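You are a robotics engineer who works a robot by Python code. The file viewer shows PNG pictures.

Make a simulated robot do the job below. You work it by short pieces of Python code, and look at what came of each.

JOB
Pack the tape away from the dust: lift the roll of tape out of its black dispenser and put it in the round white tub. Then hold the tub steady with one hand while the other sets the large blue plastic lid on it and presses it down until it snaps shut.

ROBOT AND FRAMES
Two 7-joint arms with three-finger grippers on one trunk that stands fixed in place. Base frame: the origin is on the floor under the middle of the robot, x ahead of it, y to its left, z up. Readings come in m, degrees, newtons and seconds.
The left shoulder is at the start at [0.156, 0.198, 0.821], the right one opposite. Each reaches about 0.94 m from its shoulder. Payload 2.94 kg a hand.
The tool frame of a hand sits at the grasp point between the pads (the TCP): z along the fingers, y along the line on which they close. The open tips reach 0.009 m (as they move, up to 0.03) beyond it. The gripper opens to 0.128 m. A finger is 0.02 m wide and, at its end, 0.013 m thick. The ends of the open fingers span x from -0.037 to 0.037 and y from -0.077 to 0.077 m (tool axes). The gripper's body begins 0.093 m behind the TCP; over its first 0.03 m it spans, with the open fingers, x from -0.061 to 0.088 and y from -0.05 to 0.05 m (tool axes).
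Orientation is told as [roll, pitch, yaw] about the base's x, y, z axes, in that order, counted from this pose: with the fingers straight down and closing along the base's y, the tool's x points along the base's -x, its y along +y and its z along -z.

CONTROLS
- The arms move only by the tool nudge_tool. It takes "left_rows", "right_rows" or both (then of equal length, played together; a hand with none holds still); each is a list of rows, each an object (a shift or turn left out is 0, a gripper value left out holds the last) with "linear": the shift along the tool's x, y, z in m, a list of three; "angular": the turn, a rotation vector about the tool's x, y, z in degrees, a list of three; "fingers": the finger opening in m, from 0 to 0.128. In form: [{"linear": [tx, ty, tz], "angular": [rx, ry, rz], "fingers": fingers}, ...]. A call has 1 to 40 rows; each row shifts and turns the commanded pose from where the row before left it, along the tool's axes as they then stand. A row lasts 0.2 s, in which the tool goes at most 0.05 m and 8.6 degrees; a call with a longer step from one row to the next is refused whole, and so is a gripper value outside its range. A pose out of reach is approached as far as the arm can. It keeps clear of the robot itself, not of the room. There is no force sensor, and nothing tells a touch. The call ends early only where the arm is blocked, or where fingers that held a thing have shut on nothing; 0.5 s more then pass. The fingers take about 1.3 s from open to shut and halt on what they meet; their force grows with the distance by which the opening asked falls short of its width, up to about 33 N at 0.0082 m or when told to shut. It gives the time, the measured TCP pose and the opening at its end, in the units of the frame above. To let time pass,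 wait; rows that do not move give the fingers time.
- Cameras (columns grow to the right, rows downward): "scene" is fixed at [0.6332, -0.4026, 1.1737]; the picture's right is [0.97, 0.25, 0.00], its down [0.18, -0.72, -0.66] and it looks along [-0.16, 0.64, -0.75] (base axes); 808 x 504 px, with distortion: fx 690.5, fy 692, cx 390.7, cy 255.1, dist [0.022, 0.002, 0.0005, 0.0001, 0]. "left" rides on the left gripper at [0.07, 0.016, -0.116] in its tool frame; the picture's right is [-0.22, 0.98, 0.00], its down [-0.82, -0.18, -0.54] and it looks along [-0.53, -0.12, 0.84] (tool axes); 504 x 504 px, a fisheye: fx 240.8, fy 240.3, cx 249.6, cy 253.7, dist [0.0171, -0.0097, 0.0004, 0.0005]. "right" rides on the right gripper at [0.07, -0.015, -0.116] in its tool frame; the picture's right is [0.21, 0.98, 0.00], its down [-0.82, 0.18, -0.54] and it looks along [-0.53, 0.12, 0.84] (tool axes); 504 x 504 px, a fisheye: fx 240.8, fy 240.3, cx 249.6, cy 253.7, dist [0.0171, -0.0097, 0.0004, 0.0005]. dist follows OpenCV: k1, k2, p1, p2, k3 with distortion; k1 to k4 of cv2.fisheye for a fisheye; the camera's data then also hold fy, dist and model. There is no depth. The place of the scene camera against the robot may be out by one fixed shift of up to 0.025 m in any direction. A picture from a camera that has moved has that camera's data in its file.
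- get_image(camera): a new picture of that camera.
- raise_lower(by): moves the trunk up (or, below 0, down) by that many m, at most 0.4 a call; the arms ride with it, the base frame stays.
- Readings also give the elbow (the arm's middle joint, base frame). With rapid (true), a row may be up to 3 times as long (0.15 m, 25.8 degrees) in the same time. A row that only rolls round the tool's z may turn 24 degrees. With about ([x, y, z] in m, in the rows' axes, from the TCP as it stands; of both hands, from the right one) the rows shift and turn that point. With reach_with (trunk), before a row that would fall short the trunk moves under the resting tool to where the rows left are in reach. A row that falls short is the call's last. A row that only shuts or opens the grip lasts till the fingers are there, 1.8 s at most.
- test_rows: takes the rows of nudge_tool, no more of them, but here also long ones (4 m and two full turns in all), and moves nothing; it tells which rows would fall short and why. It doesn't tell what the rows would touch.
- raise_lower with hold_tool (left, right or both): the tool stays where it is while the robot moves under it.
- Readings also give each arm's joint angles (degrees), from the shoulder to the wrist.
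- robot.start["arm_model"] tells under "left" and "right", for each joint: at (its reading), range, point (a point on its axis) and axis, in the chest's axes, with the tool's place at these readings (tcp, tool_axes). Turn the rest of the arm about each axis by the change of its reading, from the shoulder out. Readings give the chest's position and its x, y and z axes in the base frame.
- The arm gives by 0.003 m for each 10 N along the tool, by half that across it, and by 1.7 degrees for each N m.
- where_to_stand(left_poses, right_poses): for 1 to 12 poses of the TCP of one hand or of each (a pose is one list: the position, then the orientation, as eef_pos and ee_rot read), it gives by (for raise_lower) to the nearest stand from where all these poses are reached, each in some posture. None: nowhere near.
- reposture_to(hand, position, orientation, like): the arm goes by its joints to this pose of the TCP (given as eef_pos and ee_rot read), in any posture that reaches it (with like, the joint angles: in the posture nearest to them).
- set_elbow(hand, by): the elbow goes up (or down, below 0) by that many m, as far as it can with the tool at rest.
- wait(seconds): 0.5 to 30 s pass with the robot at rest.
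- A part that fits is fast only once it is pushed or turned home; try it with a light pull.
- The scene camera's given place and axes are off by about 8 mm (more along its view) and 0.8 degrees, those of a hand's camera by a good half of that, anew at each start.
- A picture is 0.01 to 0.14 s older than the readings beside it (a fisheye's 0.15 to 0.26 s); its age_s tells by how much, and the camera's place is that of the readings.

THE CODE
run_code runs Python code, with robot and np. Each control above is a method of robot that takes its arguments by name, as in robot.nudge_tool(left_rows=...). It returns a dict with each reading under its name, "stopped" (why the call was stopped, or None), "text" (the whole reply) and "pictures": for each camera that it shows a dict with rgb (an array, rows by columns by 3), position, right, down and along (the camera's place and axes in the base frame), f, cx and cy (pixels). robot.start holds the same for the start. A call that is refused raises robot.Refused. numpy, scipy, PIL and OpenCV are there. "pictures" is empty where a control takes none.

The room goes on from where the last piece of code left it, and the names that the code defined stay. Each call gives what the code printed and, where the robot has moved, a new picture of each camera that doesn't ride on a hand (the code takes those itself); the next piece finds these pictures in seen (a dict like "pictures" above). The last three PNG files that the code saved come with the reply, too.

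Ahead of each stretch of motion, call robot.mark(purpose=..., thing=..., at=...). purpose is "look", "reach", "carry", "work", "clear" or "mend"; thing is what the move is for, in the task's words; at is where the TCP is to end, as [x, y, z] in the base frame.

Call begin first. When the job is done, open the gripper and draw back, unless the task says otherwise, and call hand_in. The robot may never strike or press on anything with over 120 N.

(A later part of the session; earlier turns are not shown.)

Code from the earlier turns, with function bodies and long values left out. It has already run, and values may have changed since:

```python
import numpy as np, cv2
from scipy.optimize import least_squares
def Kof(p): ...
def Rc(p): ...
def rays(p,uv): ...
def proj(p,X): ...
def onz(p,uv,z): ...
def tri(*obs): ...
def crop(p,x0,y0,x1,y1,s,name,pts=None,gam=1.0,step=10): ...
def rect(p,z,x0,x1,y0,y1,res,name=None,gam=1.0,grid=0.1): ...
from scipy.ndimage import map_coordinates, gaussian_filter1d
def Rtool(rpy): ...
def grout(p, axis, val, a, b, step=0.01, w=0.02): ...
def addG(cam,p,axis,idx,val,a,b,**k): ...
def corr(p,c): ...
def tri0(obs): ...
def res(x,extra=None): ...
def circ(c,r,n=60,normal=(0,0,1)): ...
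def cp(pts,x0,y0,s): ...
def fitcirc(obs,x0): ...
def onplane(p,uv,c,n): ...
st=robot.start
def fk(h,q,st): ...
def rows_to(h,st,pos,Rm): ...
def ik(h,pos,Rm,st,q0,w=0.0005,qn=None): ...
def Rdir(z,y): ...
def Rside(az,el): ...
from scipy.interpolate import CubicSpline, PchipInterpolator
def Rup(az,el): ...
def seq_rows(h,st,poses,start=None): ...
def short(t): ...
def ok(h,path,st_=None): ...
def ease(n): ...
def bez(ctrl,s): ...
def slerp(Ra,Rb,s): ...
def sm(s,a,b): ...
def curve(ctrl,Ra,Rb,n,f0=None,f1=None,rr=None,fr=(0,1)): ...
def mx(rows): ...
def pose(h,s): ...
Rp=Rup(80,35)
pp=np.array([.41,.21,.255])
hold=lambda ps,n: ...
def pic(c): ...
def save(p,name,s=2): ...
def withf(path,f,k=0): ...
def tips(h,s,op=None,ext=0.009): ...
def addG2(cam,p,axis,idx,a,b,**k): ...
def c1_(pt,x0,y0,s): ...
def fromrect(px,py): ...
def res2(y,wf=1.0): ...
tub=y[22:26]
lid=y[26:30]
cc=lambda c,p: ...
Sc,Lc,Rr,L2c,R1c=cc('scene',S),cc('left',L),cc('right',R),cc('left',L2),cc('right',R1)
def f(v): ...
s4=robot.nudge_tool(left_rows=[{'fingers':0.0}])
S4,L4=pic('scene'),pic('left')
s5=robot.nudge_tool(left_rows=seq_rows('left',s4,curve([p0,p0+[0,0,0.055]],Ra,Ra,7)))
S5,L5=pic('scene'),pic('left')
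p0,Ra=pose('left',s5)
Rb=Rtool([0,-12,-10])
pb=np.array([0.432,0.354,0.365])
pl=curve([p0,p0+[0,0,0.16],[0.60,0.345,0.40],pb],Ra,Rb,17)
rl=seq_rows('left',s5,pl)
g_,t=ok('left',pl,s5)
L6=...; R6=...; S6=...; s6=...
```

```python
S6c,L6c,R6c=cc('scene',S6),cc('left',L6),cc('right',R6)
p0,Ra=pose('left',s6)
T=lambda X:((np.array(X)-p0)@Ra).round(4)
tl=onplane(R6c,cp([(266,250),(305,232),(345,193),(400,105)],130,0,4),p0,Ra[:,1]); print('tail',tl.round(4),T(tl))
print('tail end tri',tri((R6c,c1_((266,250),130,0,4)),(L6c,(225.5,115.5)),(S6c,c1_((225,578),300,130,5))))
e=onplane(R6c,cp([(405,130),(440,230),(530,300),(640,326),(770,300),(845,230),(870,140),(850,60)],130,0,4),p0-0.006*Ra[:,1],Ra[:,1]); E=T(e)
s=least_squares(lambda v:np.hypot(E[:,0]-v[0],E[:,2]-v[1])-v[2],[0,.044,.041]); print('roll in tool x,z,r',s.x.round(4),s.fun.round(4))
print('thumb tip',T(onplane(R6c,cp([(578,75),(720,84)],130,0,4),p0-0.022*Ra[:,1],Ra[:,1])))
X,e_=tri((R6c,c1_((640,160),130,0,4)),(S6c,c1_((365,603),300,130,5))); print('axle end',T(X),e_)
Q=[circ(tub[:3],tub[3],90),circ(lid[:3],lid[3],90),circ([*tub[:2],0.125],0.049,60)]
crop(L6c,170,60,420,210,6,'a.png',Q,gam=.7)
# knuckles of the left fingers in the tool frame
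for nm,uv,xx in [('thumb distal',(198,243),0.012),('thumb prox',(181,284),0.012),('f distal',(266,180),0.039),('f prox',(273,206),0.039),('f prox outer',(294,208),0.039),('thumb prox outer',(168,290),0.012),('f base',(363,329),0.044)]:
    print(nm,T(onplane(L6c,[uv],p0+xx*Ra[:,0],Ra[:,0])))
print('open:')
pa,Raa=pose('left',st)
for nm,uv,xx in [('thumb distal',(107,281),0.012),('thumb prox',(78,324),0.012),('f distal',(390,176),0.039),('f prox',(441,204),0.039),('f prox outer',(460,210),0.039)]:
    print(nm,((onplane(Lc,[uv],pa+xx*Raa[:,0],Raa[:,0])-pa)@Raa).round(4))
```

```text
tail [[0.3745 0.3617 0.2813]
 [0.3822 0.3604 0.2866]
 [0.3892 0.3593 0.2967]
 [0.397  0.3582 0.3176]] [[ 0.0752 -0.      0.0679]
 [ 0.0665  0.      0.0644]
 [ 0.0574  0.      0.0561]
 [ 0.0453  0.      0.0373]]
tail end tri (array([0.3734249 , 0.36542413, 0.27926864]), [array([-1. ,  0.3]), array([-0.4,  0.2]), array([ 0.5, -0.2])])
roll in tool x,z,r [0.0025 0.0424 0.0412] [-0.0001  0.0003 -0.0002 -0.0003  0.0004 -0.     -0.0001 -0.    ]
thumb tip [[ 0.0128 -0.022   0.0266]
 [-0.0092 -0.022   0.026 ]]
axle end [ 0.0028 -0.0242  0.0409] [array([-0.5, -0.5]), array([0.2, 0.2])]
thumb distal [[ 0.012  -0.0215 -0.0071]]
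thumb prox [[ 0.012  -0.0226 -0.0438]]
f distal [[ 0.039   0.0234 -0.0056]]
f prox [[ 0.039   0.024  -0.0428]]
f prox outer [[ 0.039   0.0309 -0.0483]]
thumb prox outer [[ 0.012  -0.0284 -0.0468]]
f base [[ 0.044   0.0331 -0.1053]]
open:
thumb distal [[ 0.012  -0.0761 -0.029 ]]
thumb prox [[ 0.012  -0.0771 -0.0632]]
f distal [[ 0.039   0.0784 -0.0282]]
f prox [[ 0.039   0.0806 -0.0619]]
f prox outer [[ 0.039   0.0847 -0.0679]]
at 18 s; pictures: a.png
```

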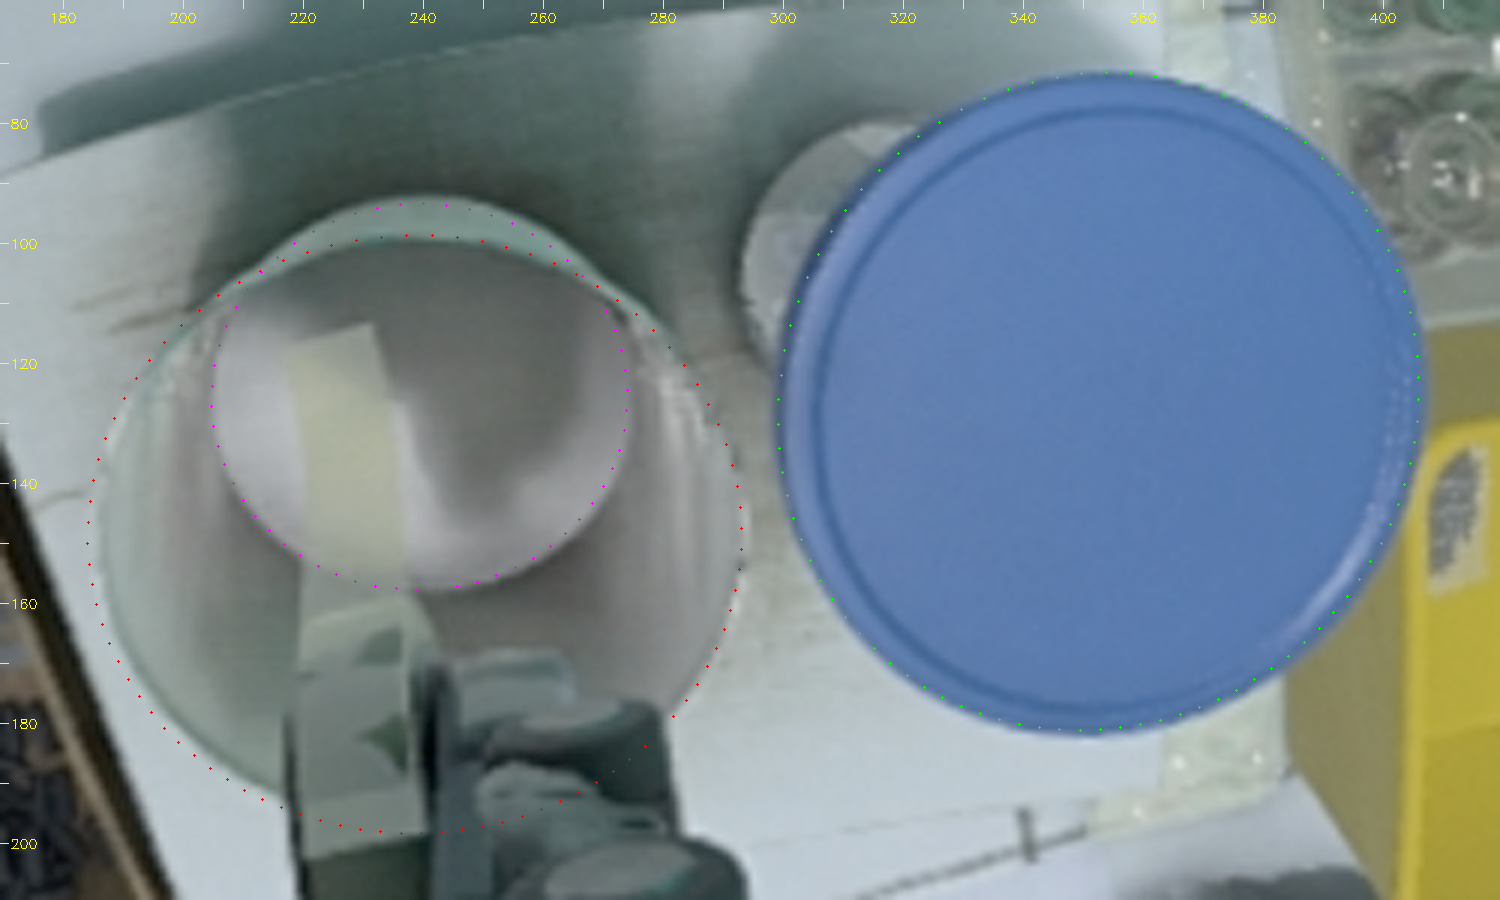

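```python
rc=np.array([0.002,0,0.043])
yaw=np.radians(-9.5); U=np.array([np.cos(yaw),np.sin(yaw),0]); V=np.array([-np.sin(yaw),np.cos(yaw),0]); tc=np.array([0.4215,0.3555,0])
c0=p0+Ra@rc; print(c0,(c0-tc)@U,(c0-tc)@V)
W=np.array([[0.1668,0.003,-0.004,-4,0],[0.195,0.005,-0.004,-7,0],[0.225,0.0075,-0.003,-11,0],[0.248,0.012,-0.002,-12.2,0],[0.272,0.019,-0.001,-12.2,-.2],[c0[2],(c0-tc)@U,(c0-tc)@V,-12.2,-.5]])
itp=PchipInterpolator(W[:,0],W[:,1:])
pl=[]
for e in ease(14):
    z=c0[2]+(W[0,0]-c0[2])*e; u,v,pt,ro=itp(z); Rm=Rtool([ro,pt,-9.5])
    pl.append((tc+u*U+v*V+[0,0,z]-Rm@rc,Rm))
rl=seq_rows('left',s6,pl); g_,t=ok('left',pl,s6); print(t,mx(rl),pl[-1][0])
if g_:
    robot.mark(purpose='carry',thing='roll of tape',at=pl[-1][0].tolist())
    s7=robot.nudge_tool(left_rows=rl); print(s7['text'])
    S7,L7,R7=pic('scene'),pic('left'),pic('right')
    crop(L7,80,60,400,380,3,'a.png',gam=.6); crop(cc('right',R7),130,0,380,230,4,'b.png',[circ(tub[:3],tub[3],60)],gam=.7); crop(S7,300,180,460,340,5,'c.png',gam=.7)
```

```text
[0.43997205 0.35095282 0.32115007] 0.01896921569043902 -0.0014360503636439773
every row is in reach (np.float64(0.0173), np.float64(2.14)) [0.42280804 0.35122549 0.20983477]
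clock: 21.4
left_eef_pos: [0.4229, 0.3532, 0.213]
left_ee_rot: [0.0, -3.9, -9.8]
left_opening: 0.0192
left_joint angles: [24.5, 64.9, -18.6, 109.2, 42.5, -59.8, 27.9]
left_elbow: [0.1628, 0.5139, 0.6221]
right_eef_pos: [0.4119, 0.2105, 0.2539]
right_ee_rot: [0.4, 54.9, -99.6]
right_opening: 0.1279
right_joint angles: [51.1, 24.4, -52.0, 97.9, -144.0, 32.5, -28.3]
right_elbow: [0.2331, -0.2796, 0.4548]
left joints allow a turn about the tool's z of: [250.0, -200.0]
trunk travel left (down, up): [-0.036, 0.511]
chest position: [0.1483, -0.001, 0.8268]
chest axes: [[0.6757, 0.0002, -0.7371], [0.0, 1.0, 0.0003], [0.7371, -0.0002, 0.6757]]
at 22 s; pictures: scene, a.png, b.png, c.png
```

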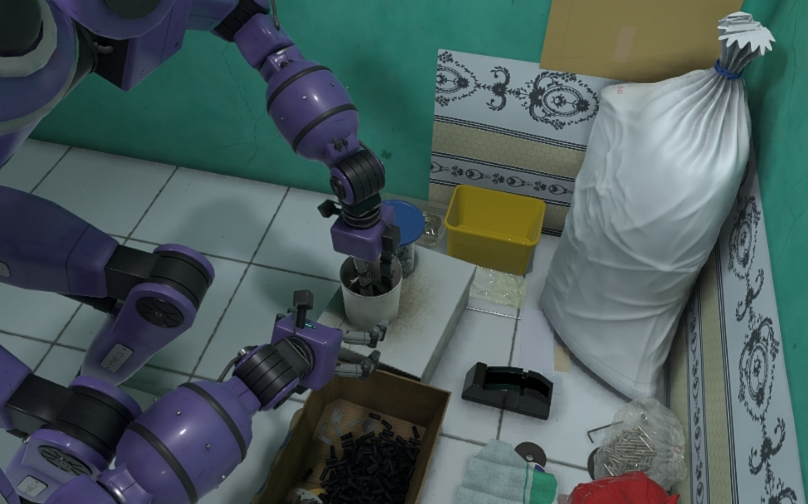

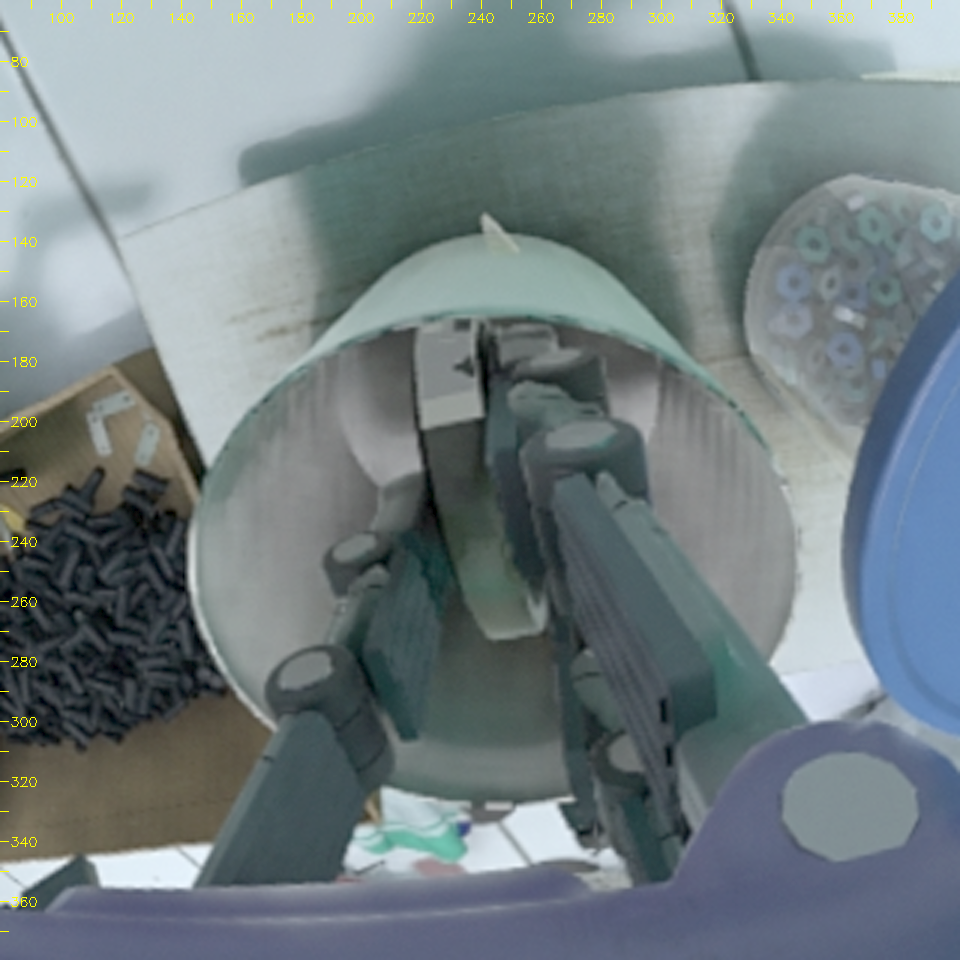

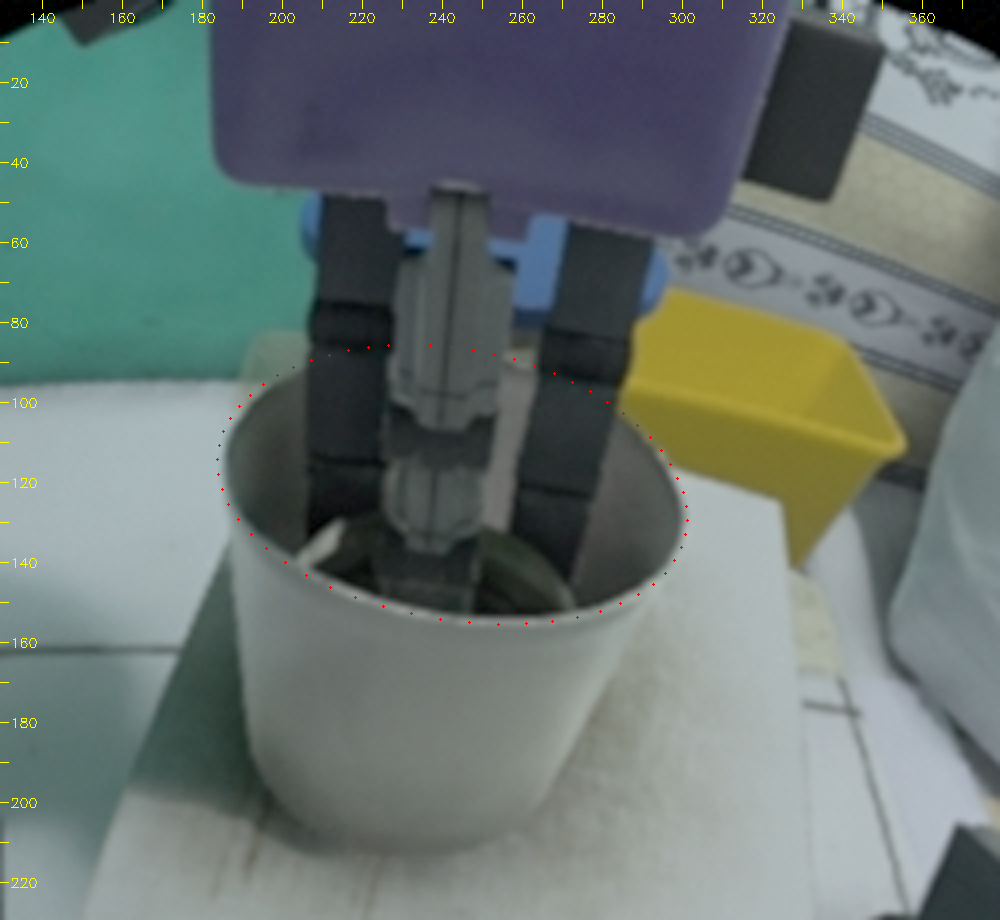

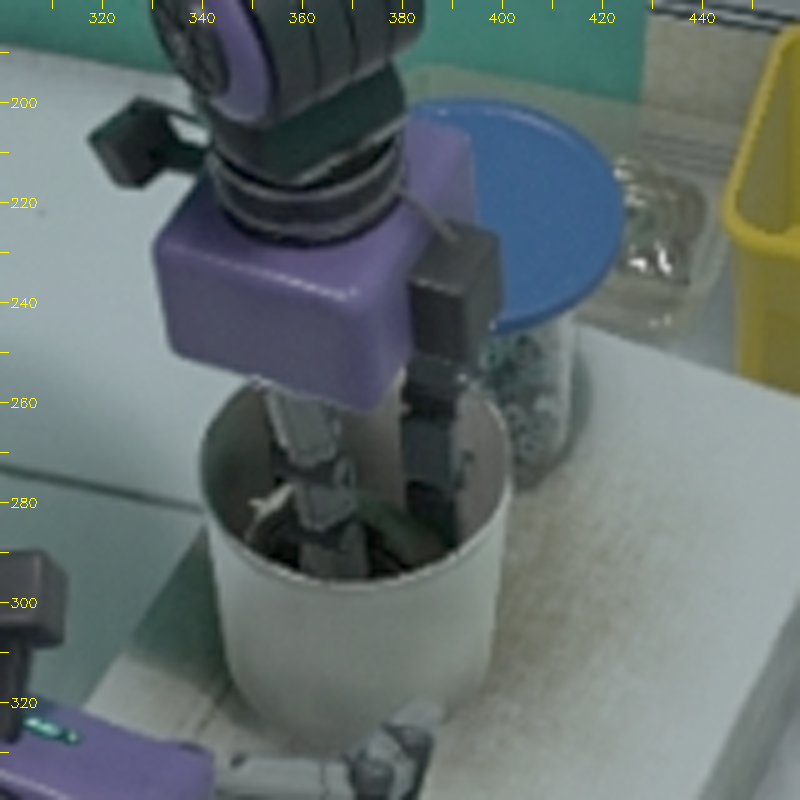

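```python
p0,Ra=pose('left',s7)
Rl=Rtool([0,0,-62]); lidc=np.array([0.4331,0.4758,0.243])
preLid=lidc-0.0012*Rl[:,1]+[0,0,0.045]
up=p0-0.062*Ra[:,2]
pa=[(p0+(up-p0)*s,Ra,None) for s in [0.06,0.22,0.45,0.72,1.0]]
ctrl=[up,up+[0,0,0.05],preLid+[0,-0.03,0.06],preLid]
pb_=[]
n=12
for i in range(1,n+1):
    t=i/n; e=0.6*t*(1-t)**2+t*t*(3-2*t)
    pb_.append((bez(ctrl,e),slerp(Ra,Rl,sm(t,0,1)),0.128 if i==2 else None))
path=pa+pb_
for q in path: print(q[0].round(3))
rl=seq_rows('left',s7,path); g_,t=ok('left',path,s7); print(t,mx(rl))
print(ok('left',path+[(lidc,Rl),(lidc+[0,0,.025],Rl),([.4215,.3555,.265],Rl),([.4215,.3555,.22],Rl)],s7)[1])
Rh=Rup(80,15); gR=np.array([0.4215,0.3555,0.174])-0.004*Rh[:,2]
pR,RaR=pose('right',s7)
prh=curve([pR,pR+[-0.004,0.02,-0.04],gR-0.09*Rh[:,2],gR],RaR,Rh,13,rr=(0,.6))
print(ok('right',prh,s7)[1],mx(seq_rows('right',s7,prh)))
```

```text
[0.423 0.353 0.217]
[0.422 0.353 0.227]
[0.421 0.354 0.241]
[0.42  0.354 0.258]
[0.419 0.354 0.275]
[0.419 0.355 0.284]
[0.419 0.359 0.295]
[0.421 0.368 0.306]
[0.422 0.381 0.315]
[0.425 0.397 0.321]
[0.427 0.415 0.324]
[0.429 0.433 0.322]
[0.43  0.449 0.316]
[0.431 0.461 0.307]
[0.432 0.469 0.298]
[0.432 0.474 0.291]
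[0.432 0.475 0.288]
every row is in reach (np.float64(0.0185), np.float64(6.48))
every row is in reach
every row is in reach (np.float64(0.0193), np.float64(5.16))
at 22 s; pictures: scene
```

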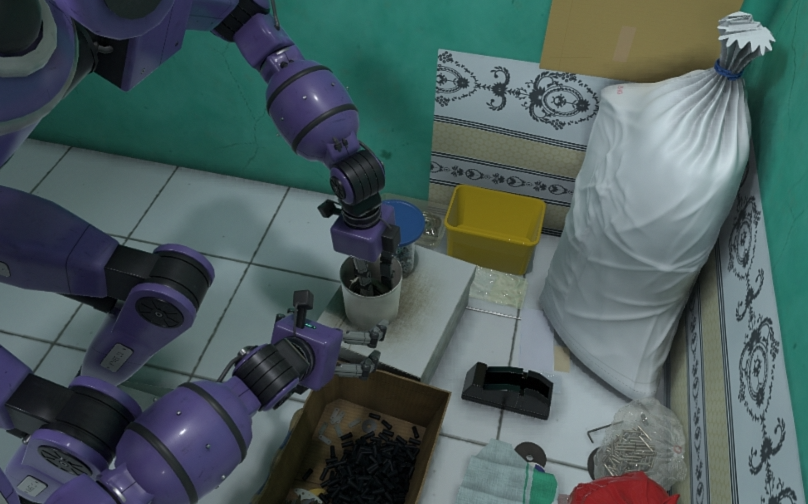

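```python
up=p0-0.078*Ra[:,2]
robot.mark(purpose='clear',thing='roll of tape',at=up.tolist())
rl=[{'fingers':0.031}]+seq_rows('left',s7,curve([p0,up],Ra,Ra,7))
s8=robot.nudge_tool(left_rows=rl); print(s8['text'],up)
S8,L8,R8=pic('scene'),pic('left'),pic('right')
Q=[circ(tub[:3],tub[3],60),circ(lid[:3],lid[3],90)]
crop(cc('left',L8),120,60,480,330,4,'a.png',Q,gam=.6); crop(cc('right',R8),130,0,380,230,4,'b.png',Q,gam=.7); crop(S8,300,180,460,340,5,'c.png',gam=.7)
```

```text
clock: 24.1
left_eef_pos: [0.4156, 0.3537, 0.289]
left_ee_rot: [0.3, -4.0, -9.9]
left_opening: 0.0312
left_joint angles: [17.6, 73.7, -10.9, 121.3, 47.2, -63.0, 33.6]
left_elbow: [0.1627, 0.5405, 0.6811]
right_eef_pos: [0.412, 0.2104, 0.2538]
right_ee_rot: [0.3, 54.9, -99.6]
right_opening: 0.1279
right_joint angles: [51.1, 24.4, -52.0, 97.9, -144.0, 32.6, -28.3]
right_elbow: [0.233, -0.2795, 0.4527]
left joints allow a turn about the tool's z of: [230.0, -200.0]
trunk travel left (down, up): [-0.036, 0.511]
chest position: [0.1485, -0.0008, 0.8266]
chest axes: [[0.6755, 0.0, -0.7373], [0.0, 1.0, 0.0], [0.7373, 0.0, 0.6755]] [0.41767222 0.35410299 0.29081937]
at 24 s; pictures: scene, a.png, b.png, c.png
```

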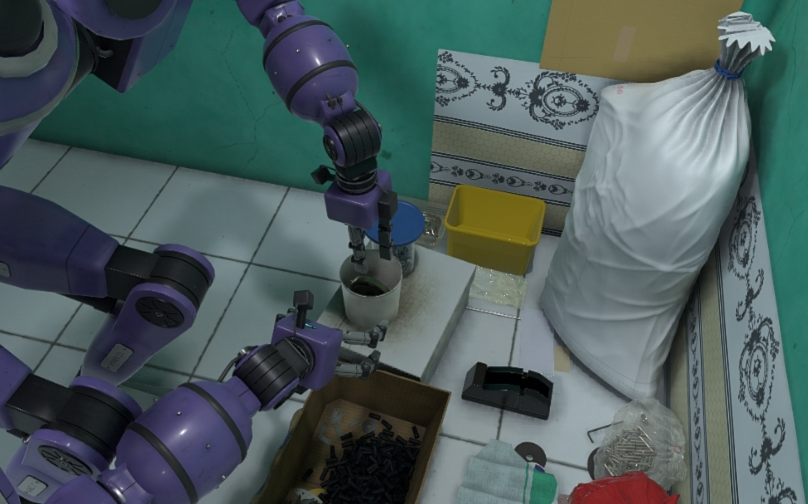

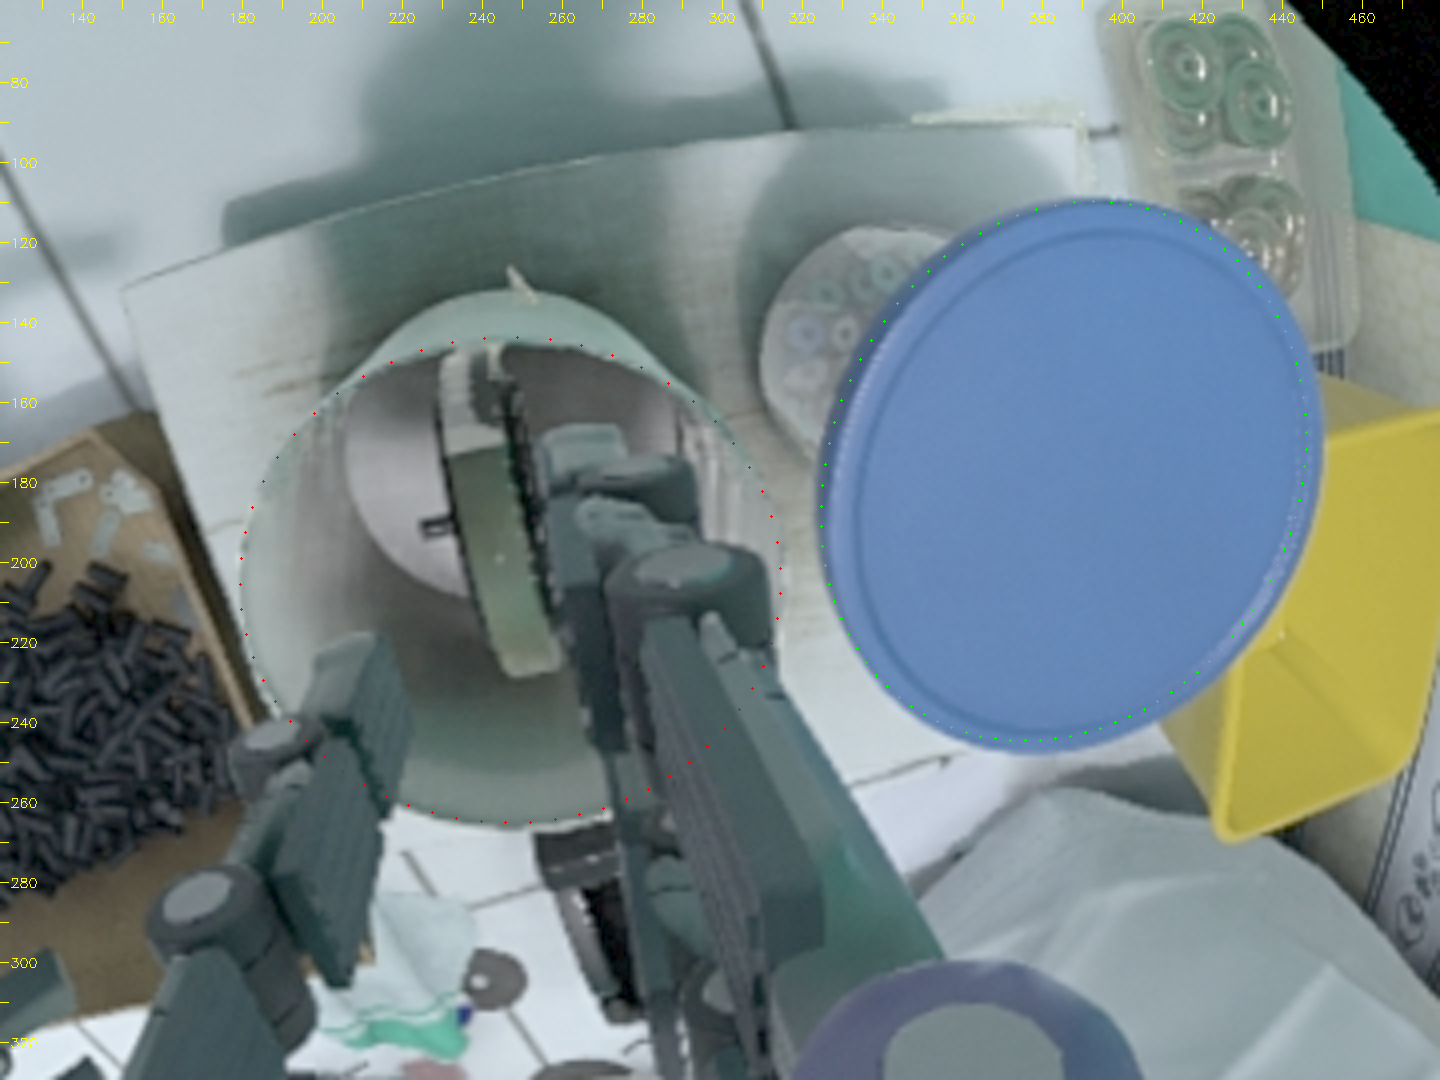

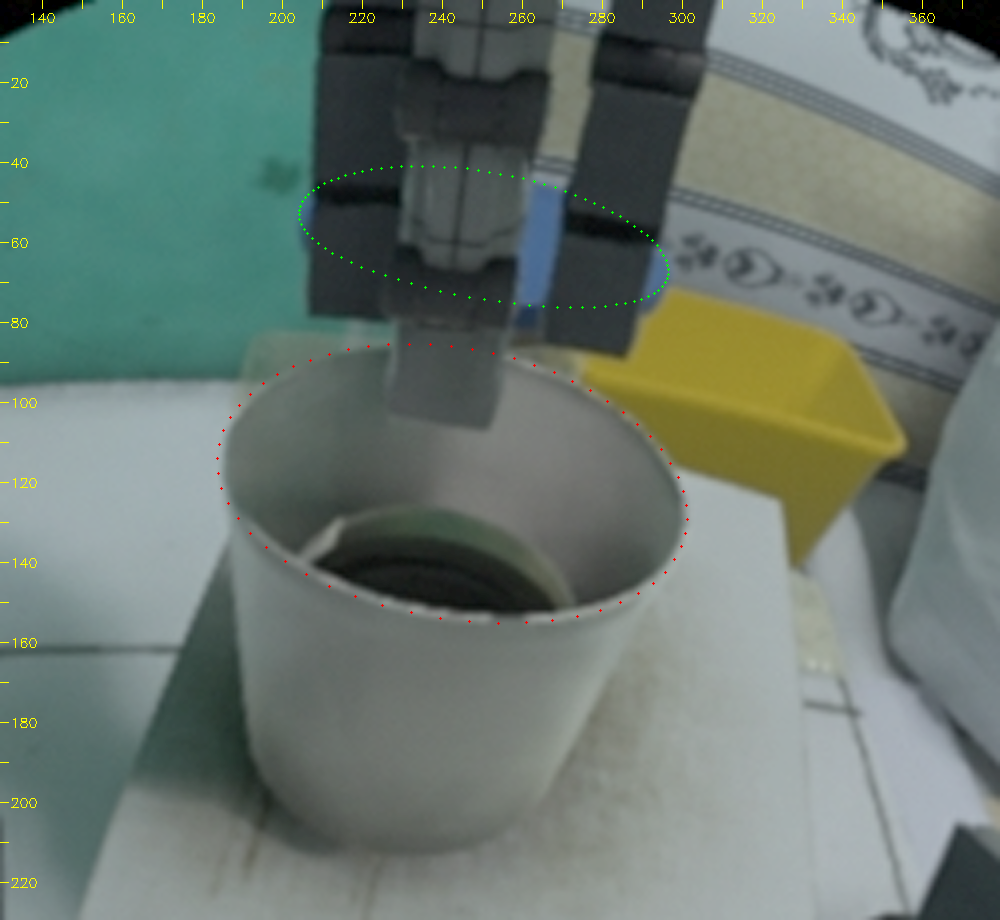

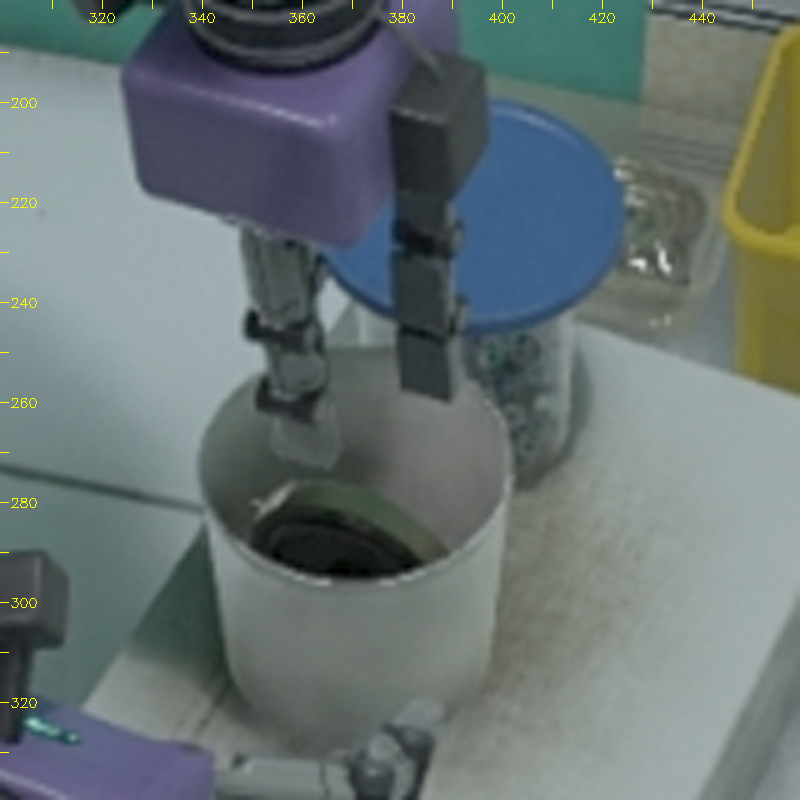

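```python
L7c,L8c=cc('left',L7),cc('left',L8)
for a,b in [((484,212),(510,265)),((519,253),(538,302))]:
    X,e=tri((L7c,c1_(a,80,60,3)),(L8c,c1_(b,120,60,4))); print(X.round(4),e,np.hypot(*(X[:2]-tub[:2])))
    for z in (0.16,0.18,0.19,0.2): 
        X=onz(L7c,[c1_(a,80,60,3)],z)[0]; print('  ',z,X.round(4),np.hypot(*(X[:2]-tub[:2])).round(4),proj(cc('scene',S8),X).round(1))
crop(L7,200,115,290,205,10,'a.png',gam=.8); crop(L8,210,110,290,190,10,'b.png',gam=.8); crop(S8,325,255,385,315,14,'c.png',gam=.7)
def edgefit(p,c,z,r,kind,w=0.005,skip=None):
    img=p['rgb'].astype(float); g=img[...,2]-img[...,0] if kind=='blue' else img.mean(2)
    out=[]; rs=np.linspace(r-w,r+w,81)
    for t in np.radians(np.arange(0,360,4)):
        X=np.c_[c[0]+rs*np.cos(t),c[1]+rs*np.sin(t),np.full(81,z)]; uv=proj(p,X)
        if uv.min()<2 or uv[:,0].max()>img.shape[1]-3 or uv[:,1].max()>img.shape[0]-3: continue
        pr_=map_coordinates(g,[uv[:,1],uv[:,0]],order=1)
        a,b=pr_[:12].mean(),pr_[-12:].mean()
        if a<30 or a-b<25: continue
        i=np.where(pr_>(a+b)/2)[0].max(); out.append(uv[i])
    return np.array(out)
for nm,p in [('L',Lc),('L6',L6c),('L8',L8c)]:
    uv=edgefit(p,lid[:2],0.2435,0.06,'blue'); X=onz(p,uv,0.2435)
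    s=least_squares(lambda v:np.linalg.norm(X[:,:2]-v[:2],axis=1)-v[2],[.433,.475,.06],loss='soft_l1',f_scale=0.0005); print(nm,len(uv),s.x.round(4),s.fun.std().round(4))
```

```text
[0.3592 0.3814 0.2206] [array([0., 0.]), array([-0., -0.])] 0.06810279768222983
   0.16 [0.3657 0.3769 0.16  ] 0.0604 [[345.5 282.3]]
   0.18 [0.3636 0.3784 0.18  ] 0.0629 [[344.2 274.7]]
   0.19 [0.3625 0.3791 0.19  ] 0.0642 [[343.5 270.8]]
   0.2 [0.3614 0.3799 0.2   ] 0.0655 [[342.9 267. ]]
[0.371  0.3828 0.2001] [array([0.2, 0. ]), array([-0.1, -0. ])] 0.058078759786853326
   0.16 [0.3781 0.3806 0.16  ] 0.0508 [[352.4 282.1]]
   0.18 [0.3745 0.3816 0.18  ] 0.0544 [[350.3 274.5]]
   0.19 [0.3727 0.3821 0.19  ] 0.0562 [[349.3 270.7]]
   0.2 [0.3709 0.3827 0.2   ] 0.0581 [[348.2 266.8]]
L 90 [0.4341 0.4752 0.0597] 0.0002
L6 90 [0.435  0.4771 0.0604] 0.0003
L8 57 [0.4363 0.4789 0.062 ] 0.0005
at 24 s; pictures: a.png, b.png, c.png
```

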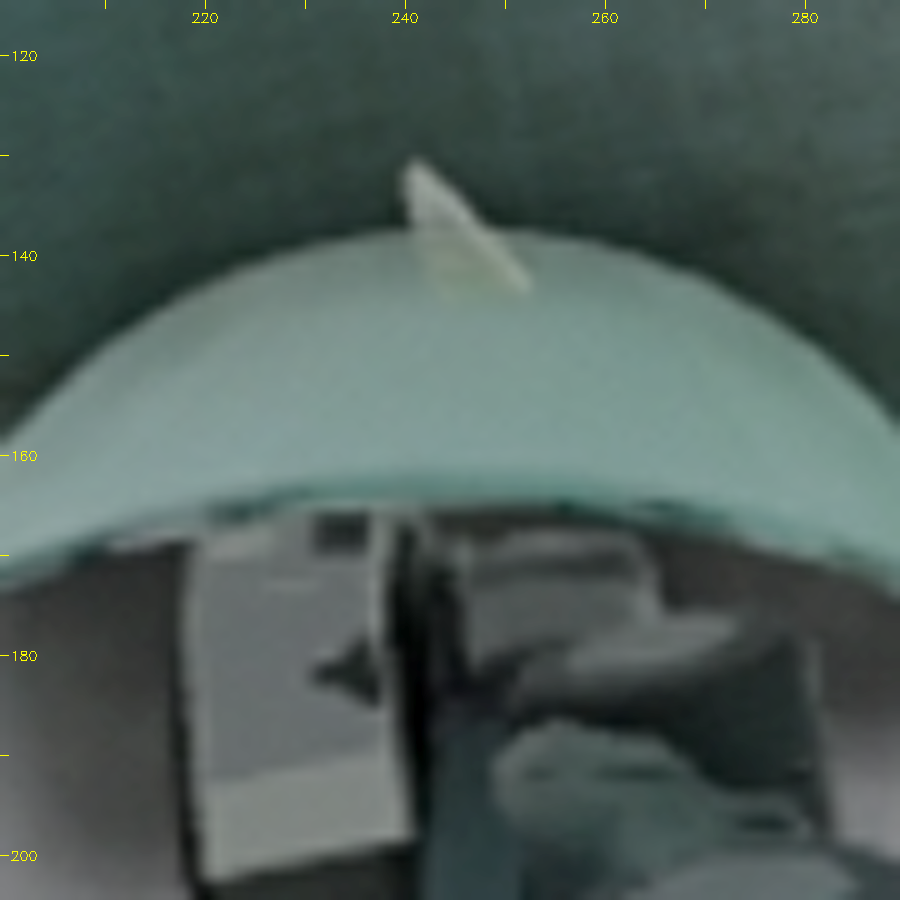

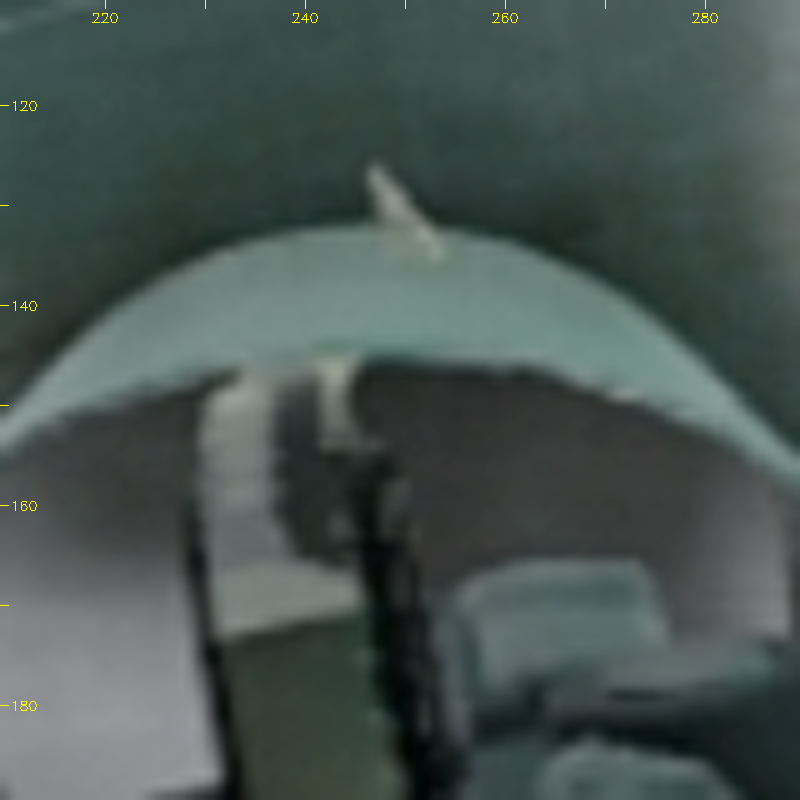

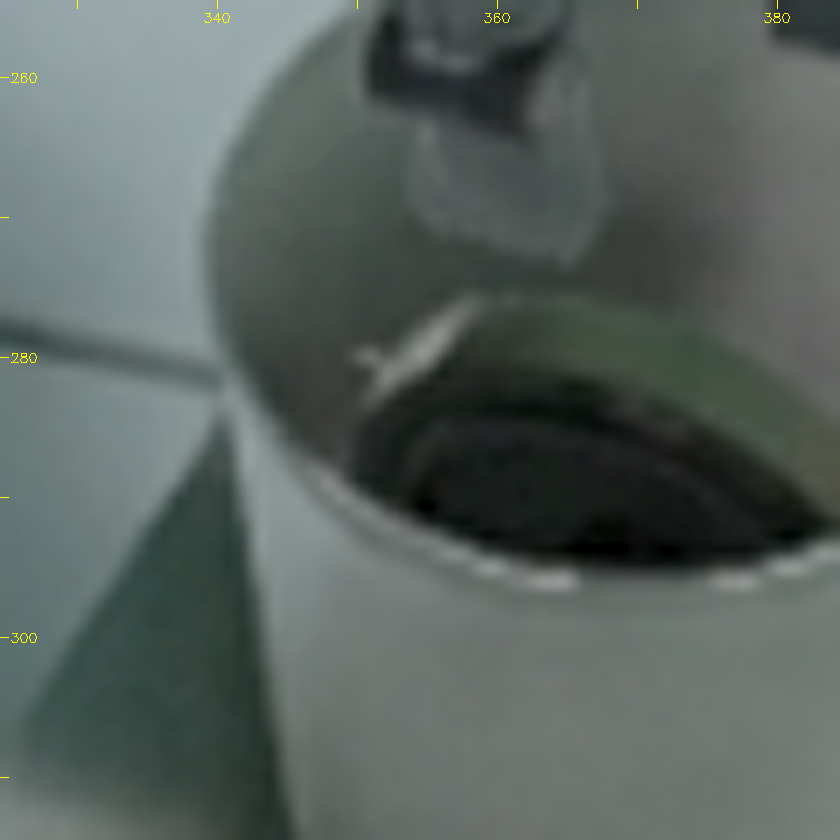

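```python
p0,Ra=pose('left',s8)
lidc=np.array([0.433,0.4752,0.2435]); preLid=lidc-0.0012*Rl[:,1]+[0,0,0.04]
pl=withf(curve([p0,p0+[0,0.01,0.035],preLid+[0,-0.02,0.04],preLid],Ra,Rl,12),0.128)
pR,RaR=pose('right',s8)
prh=curve([pR,pR+[-0.004,0.02,-0.04],gR-0.09*Rh[:,2],gR],RaR,Rh,14,rr=(0,.6))
pl=pl+hold(pl[-1],4); prh=hold((pR,RaR),2)+prh
rl=seq_rows('left',s8,pl); rr_=seq_rows('right',s8,prh)
t=robot.test_rows(left_rows=rl,right_rows=rr_)['text']; print(t,mx(rl),mx(rr_),gR,preLid)
if t.startswith('every'):
    robot.mark(purpose='reach',thing='round white tub and large blue plastic lid',at=gR.tolist())
    s9=robot.nudge_tool(left_rows=rl,right_rows=rr_); print(s9['text'])
    S9,L9,R9=pic('scene'),pic('left'),pic('right')
    Q=[circ(tub[:3],tub[3],90),circ([*lidc[:2],.247],.059,90)]
    crop(cc('left',L9),0,0,504,504,2,'a.png',Q,gam=.7,step=20); crop(cc('right',R9),0,0,504,504,2,'b.png',Q,gam=.7,step=20); crop(S9,280,140,480,380,5,'c.png',gam=.7)
```

```text
every row is in reach (np.float64(0.0176), np.float64(6.47)) (np.float64(0.0179), np.float64(4.98)) [0.42082907 0.351695   0.17503528] [0.43194046 0.47463663 0.2835    ]
clock: 27.7
left_eef_pos: [0.4338, 0.4755, 0.2835]
left_ee_rot: [-0.2, -0.2, -61.9]
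left_opening: 0.1279
left_joint angles: [17.3, 89.1, -16.1, 103.9, 70.8, -46.1, -35.1]
left_elbow: [0.2118, 0.5588, 0.7582]
right_eef_pos: [0.4213, 0.3519, 0.1755]
right_ee_rot: [-0.2, 75.2, -100.5]
right_opening: 0.1279
right_joint angles: [80.0, 1.5, -101.3, 38.1, -122.4, -31.5, -7.9]
right_elbow: [0.3388, -0.0894, 0.4958]
left joints allow a turn about the tool's z of: [140.0, -320.0]
right joints allow a turn about the tool's z of: [180.0, -180.0]
trunk travel left (down, up): [-0.036, 0.511]
chest position: [0.1486, -0.0008, 0.8266]
chest axes: [[0.6755, 0.0, -0.7374], [0.0, 1.0, 0.0], [0.7374, 0.0, 0.6755]]
at 28 s; pictures: scene, a.png, b.png, c.png
```

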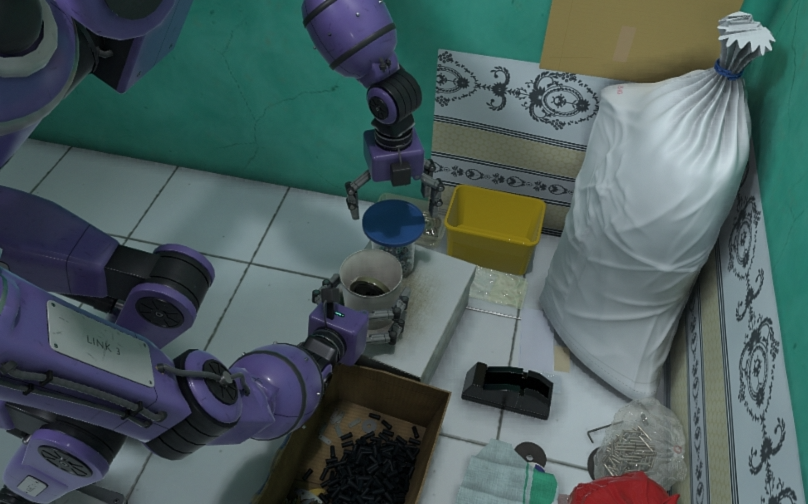

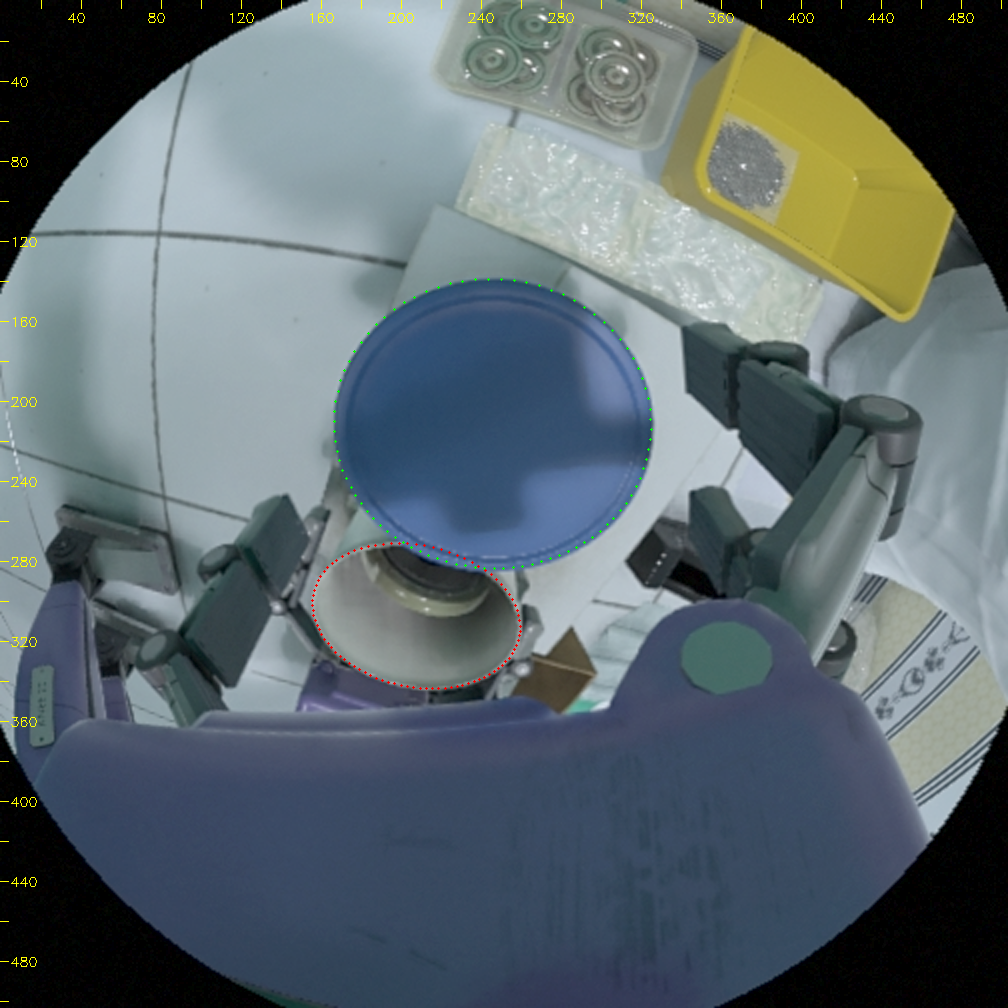

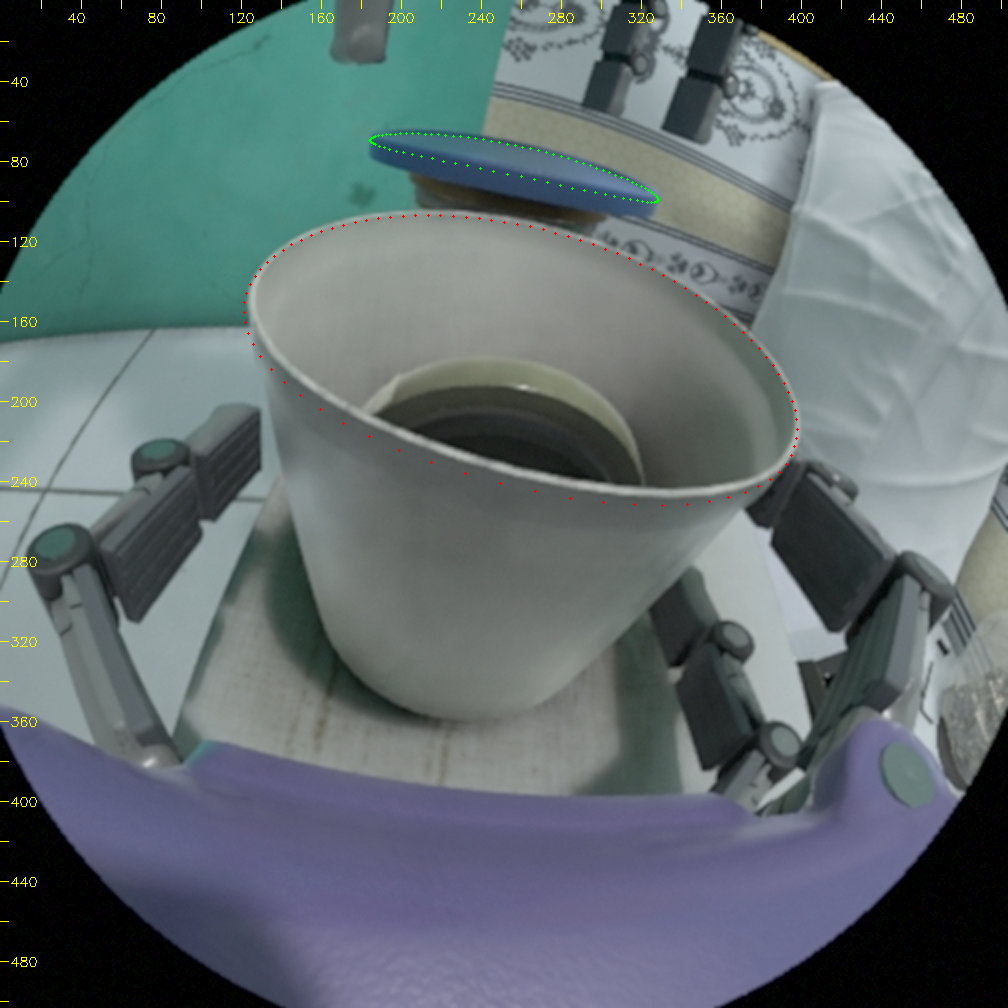

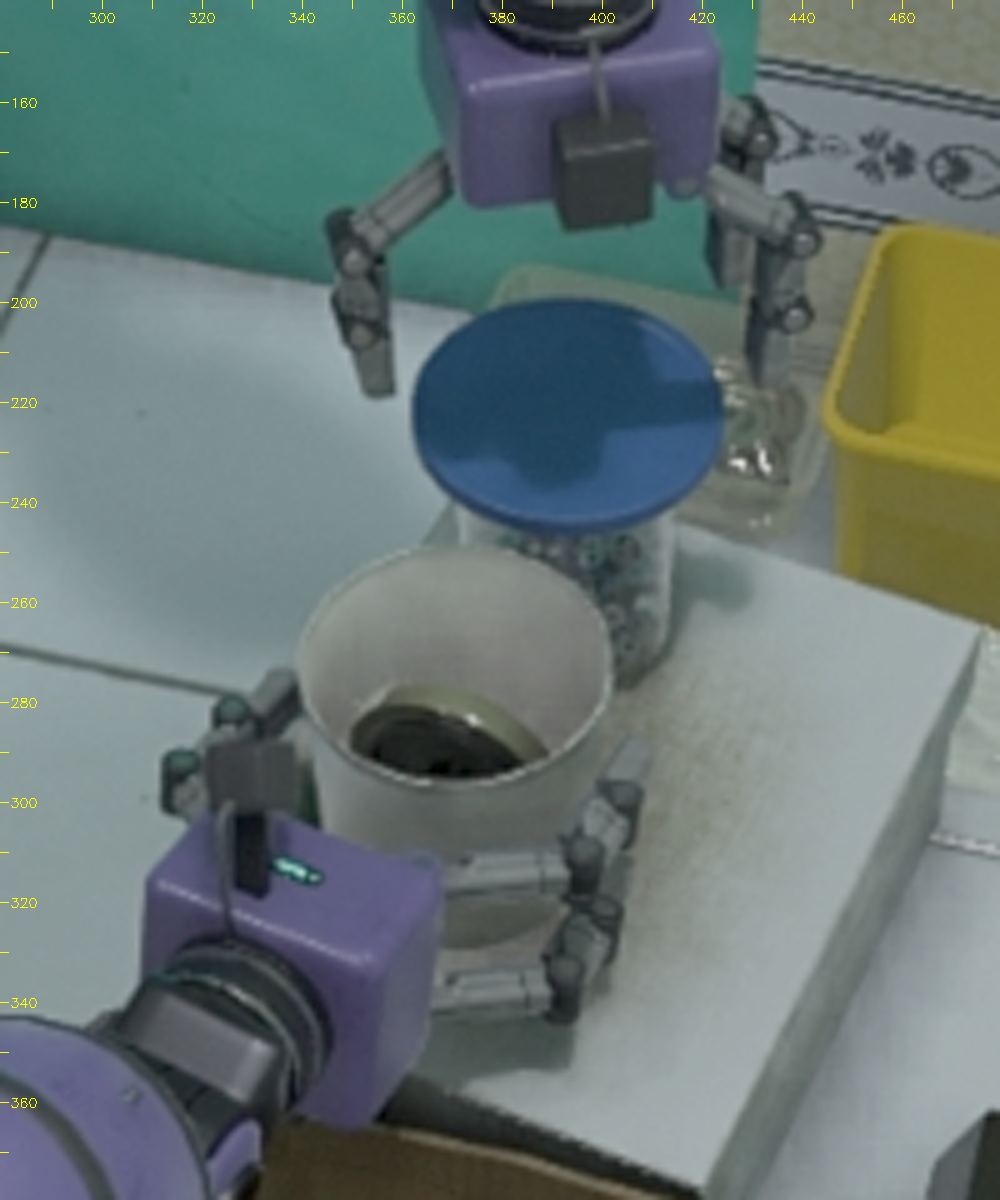

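```python
R9c,L9c=cc('right',R9),cc('left',L9)
Q=[circ([0.422,0.3555,0.2335],0.0553,120),circ([0.422,0.3555,0.2],0.0535,90),circ([0.422,0.3555,0.16],0.052,90),circ([0.422,0.3555,0.125],0.0505,90),circ([*lidc[:2],.2485],.058,90),circ([*lidc[:2],.240],.059,90)]
crop(R9c,110,50,410,370,4,'a.png',None,gam=.7)
crop(R9c,110,50,410,370,4,'b.png',Q,gam=.7)
uv=edgefit(L9c,lidc[:2],0.2475,0.059,'blue'); X=onz(L9c,uv,0.2475)
s=least_squares(lambda v:np.linalg.norm(X[:,:2]-v[:2],axis=1)-v[2],[.433,.475,.06],loss='soft_l1',f_scale=0.0005); print(len(uv),s.x.round(4),s.fun.std().round(4))
print(R9c['position'])
```

```text
84 [0.4338 0.4743 0.0596] 0.0003
[0.39458139 0.26596529 0.26860278]
at 28 s; pictures: a.png, b.png
```

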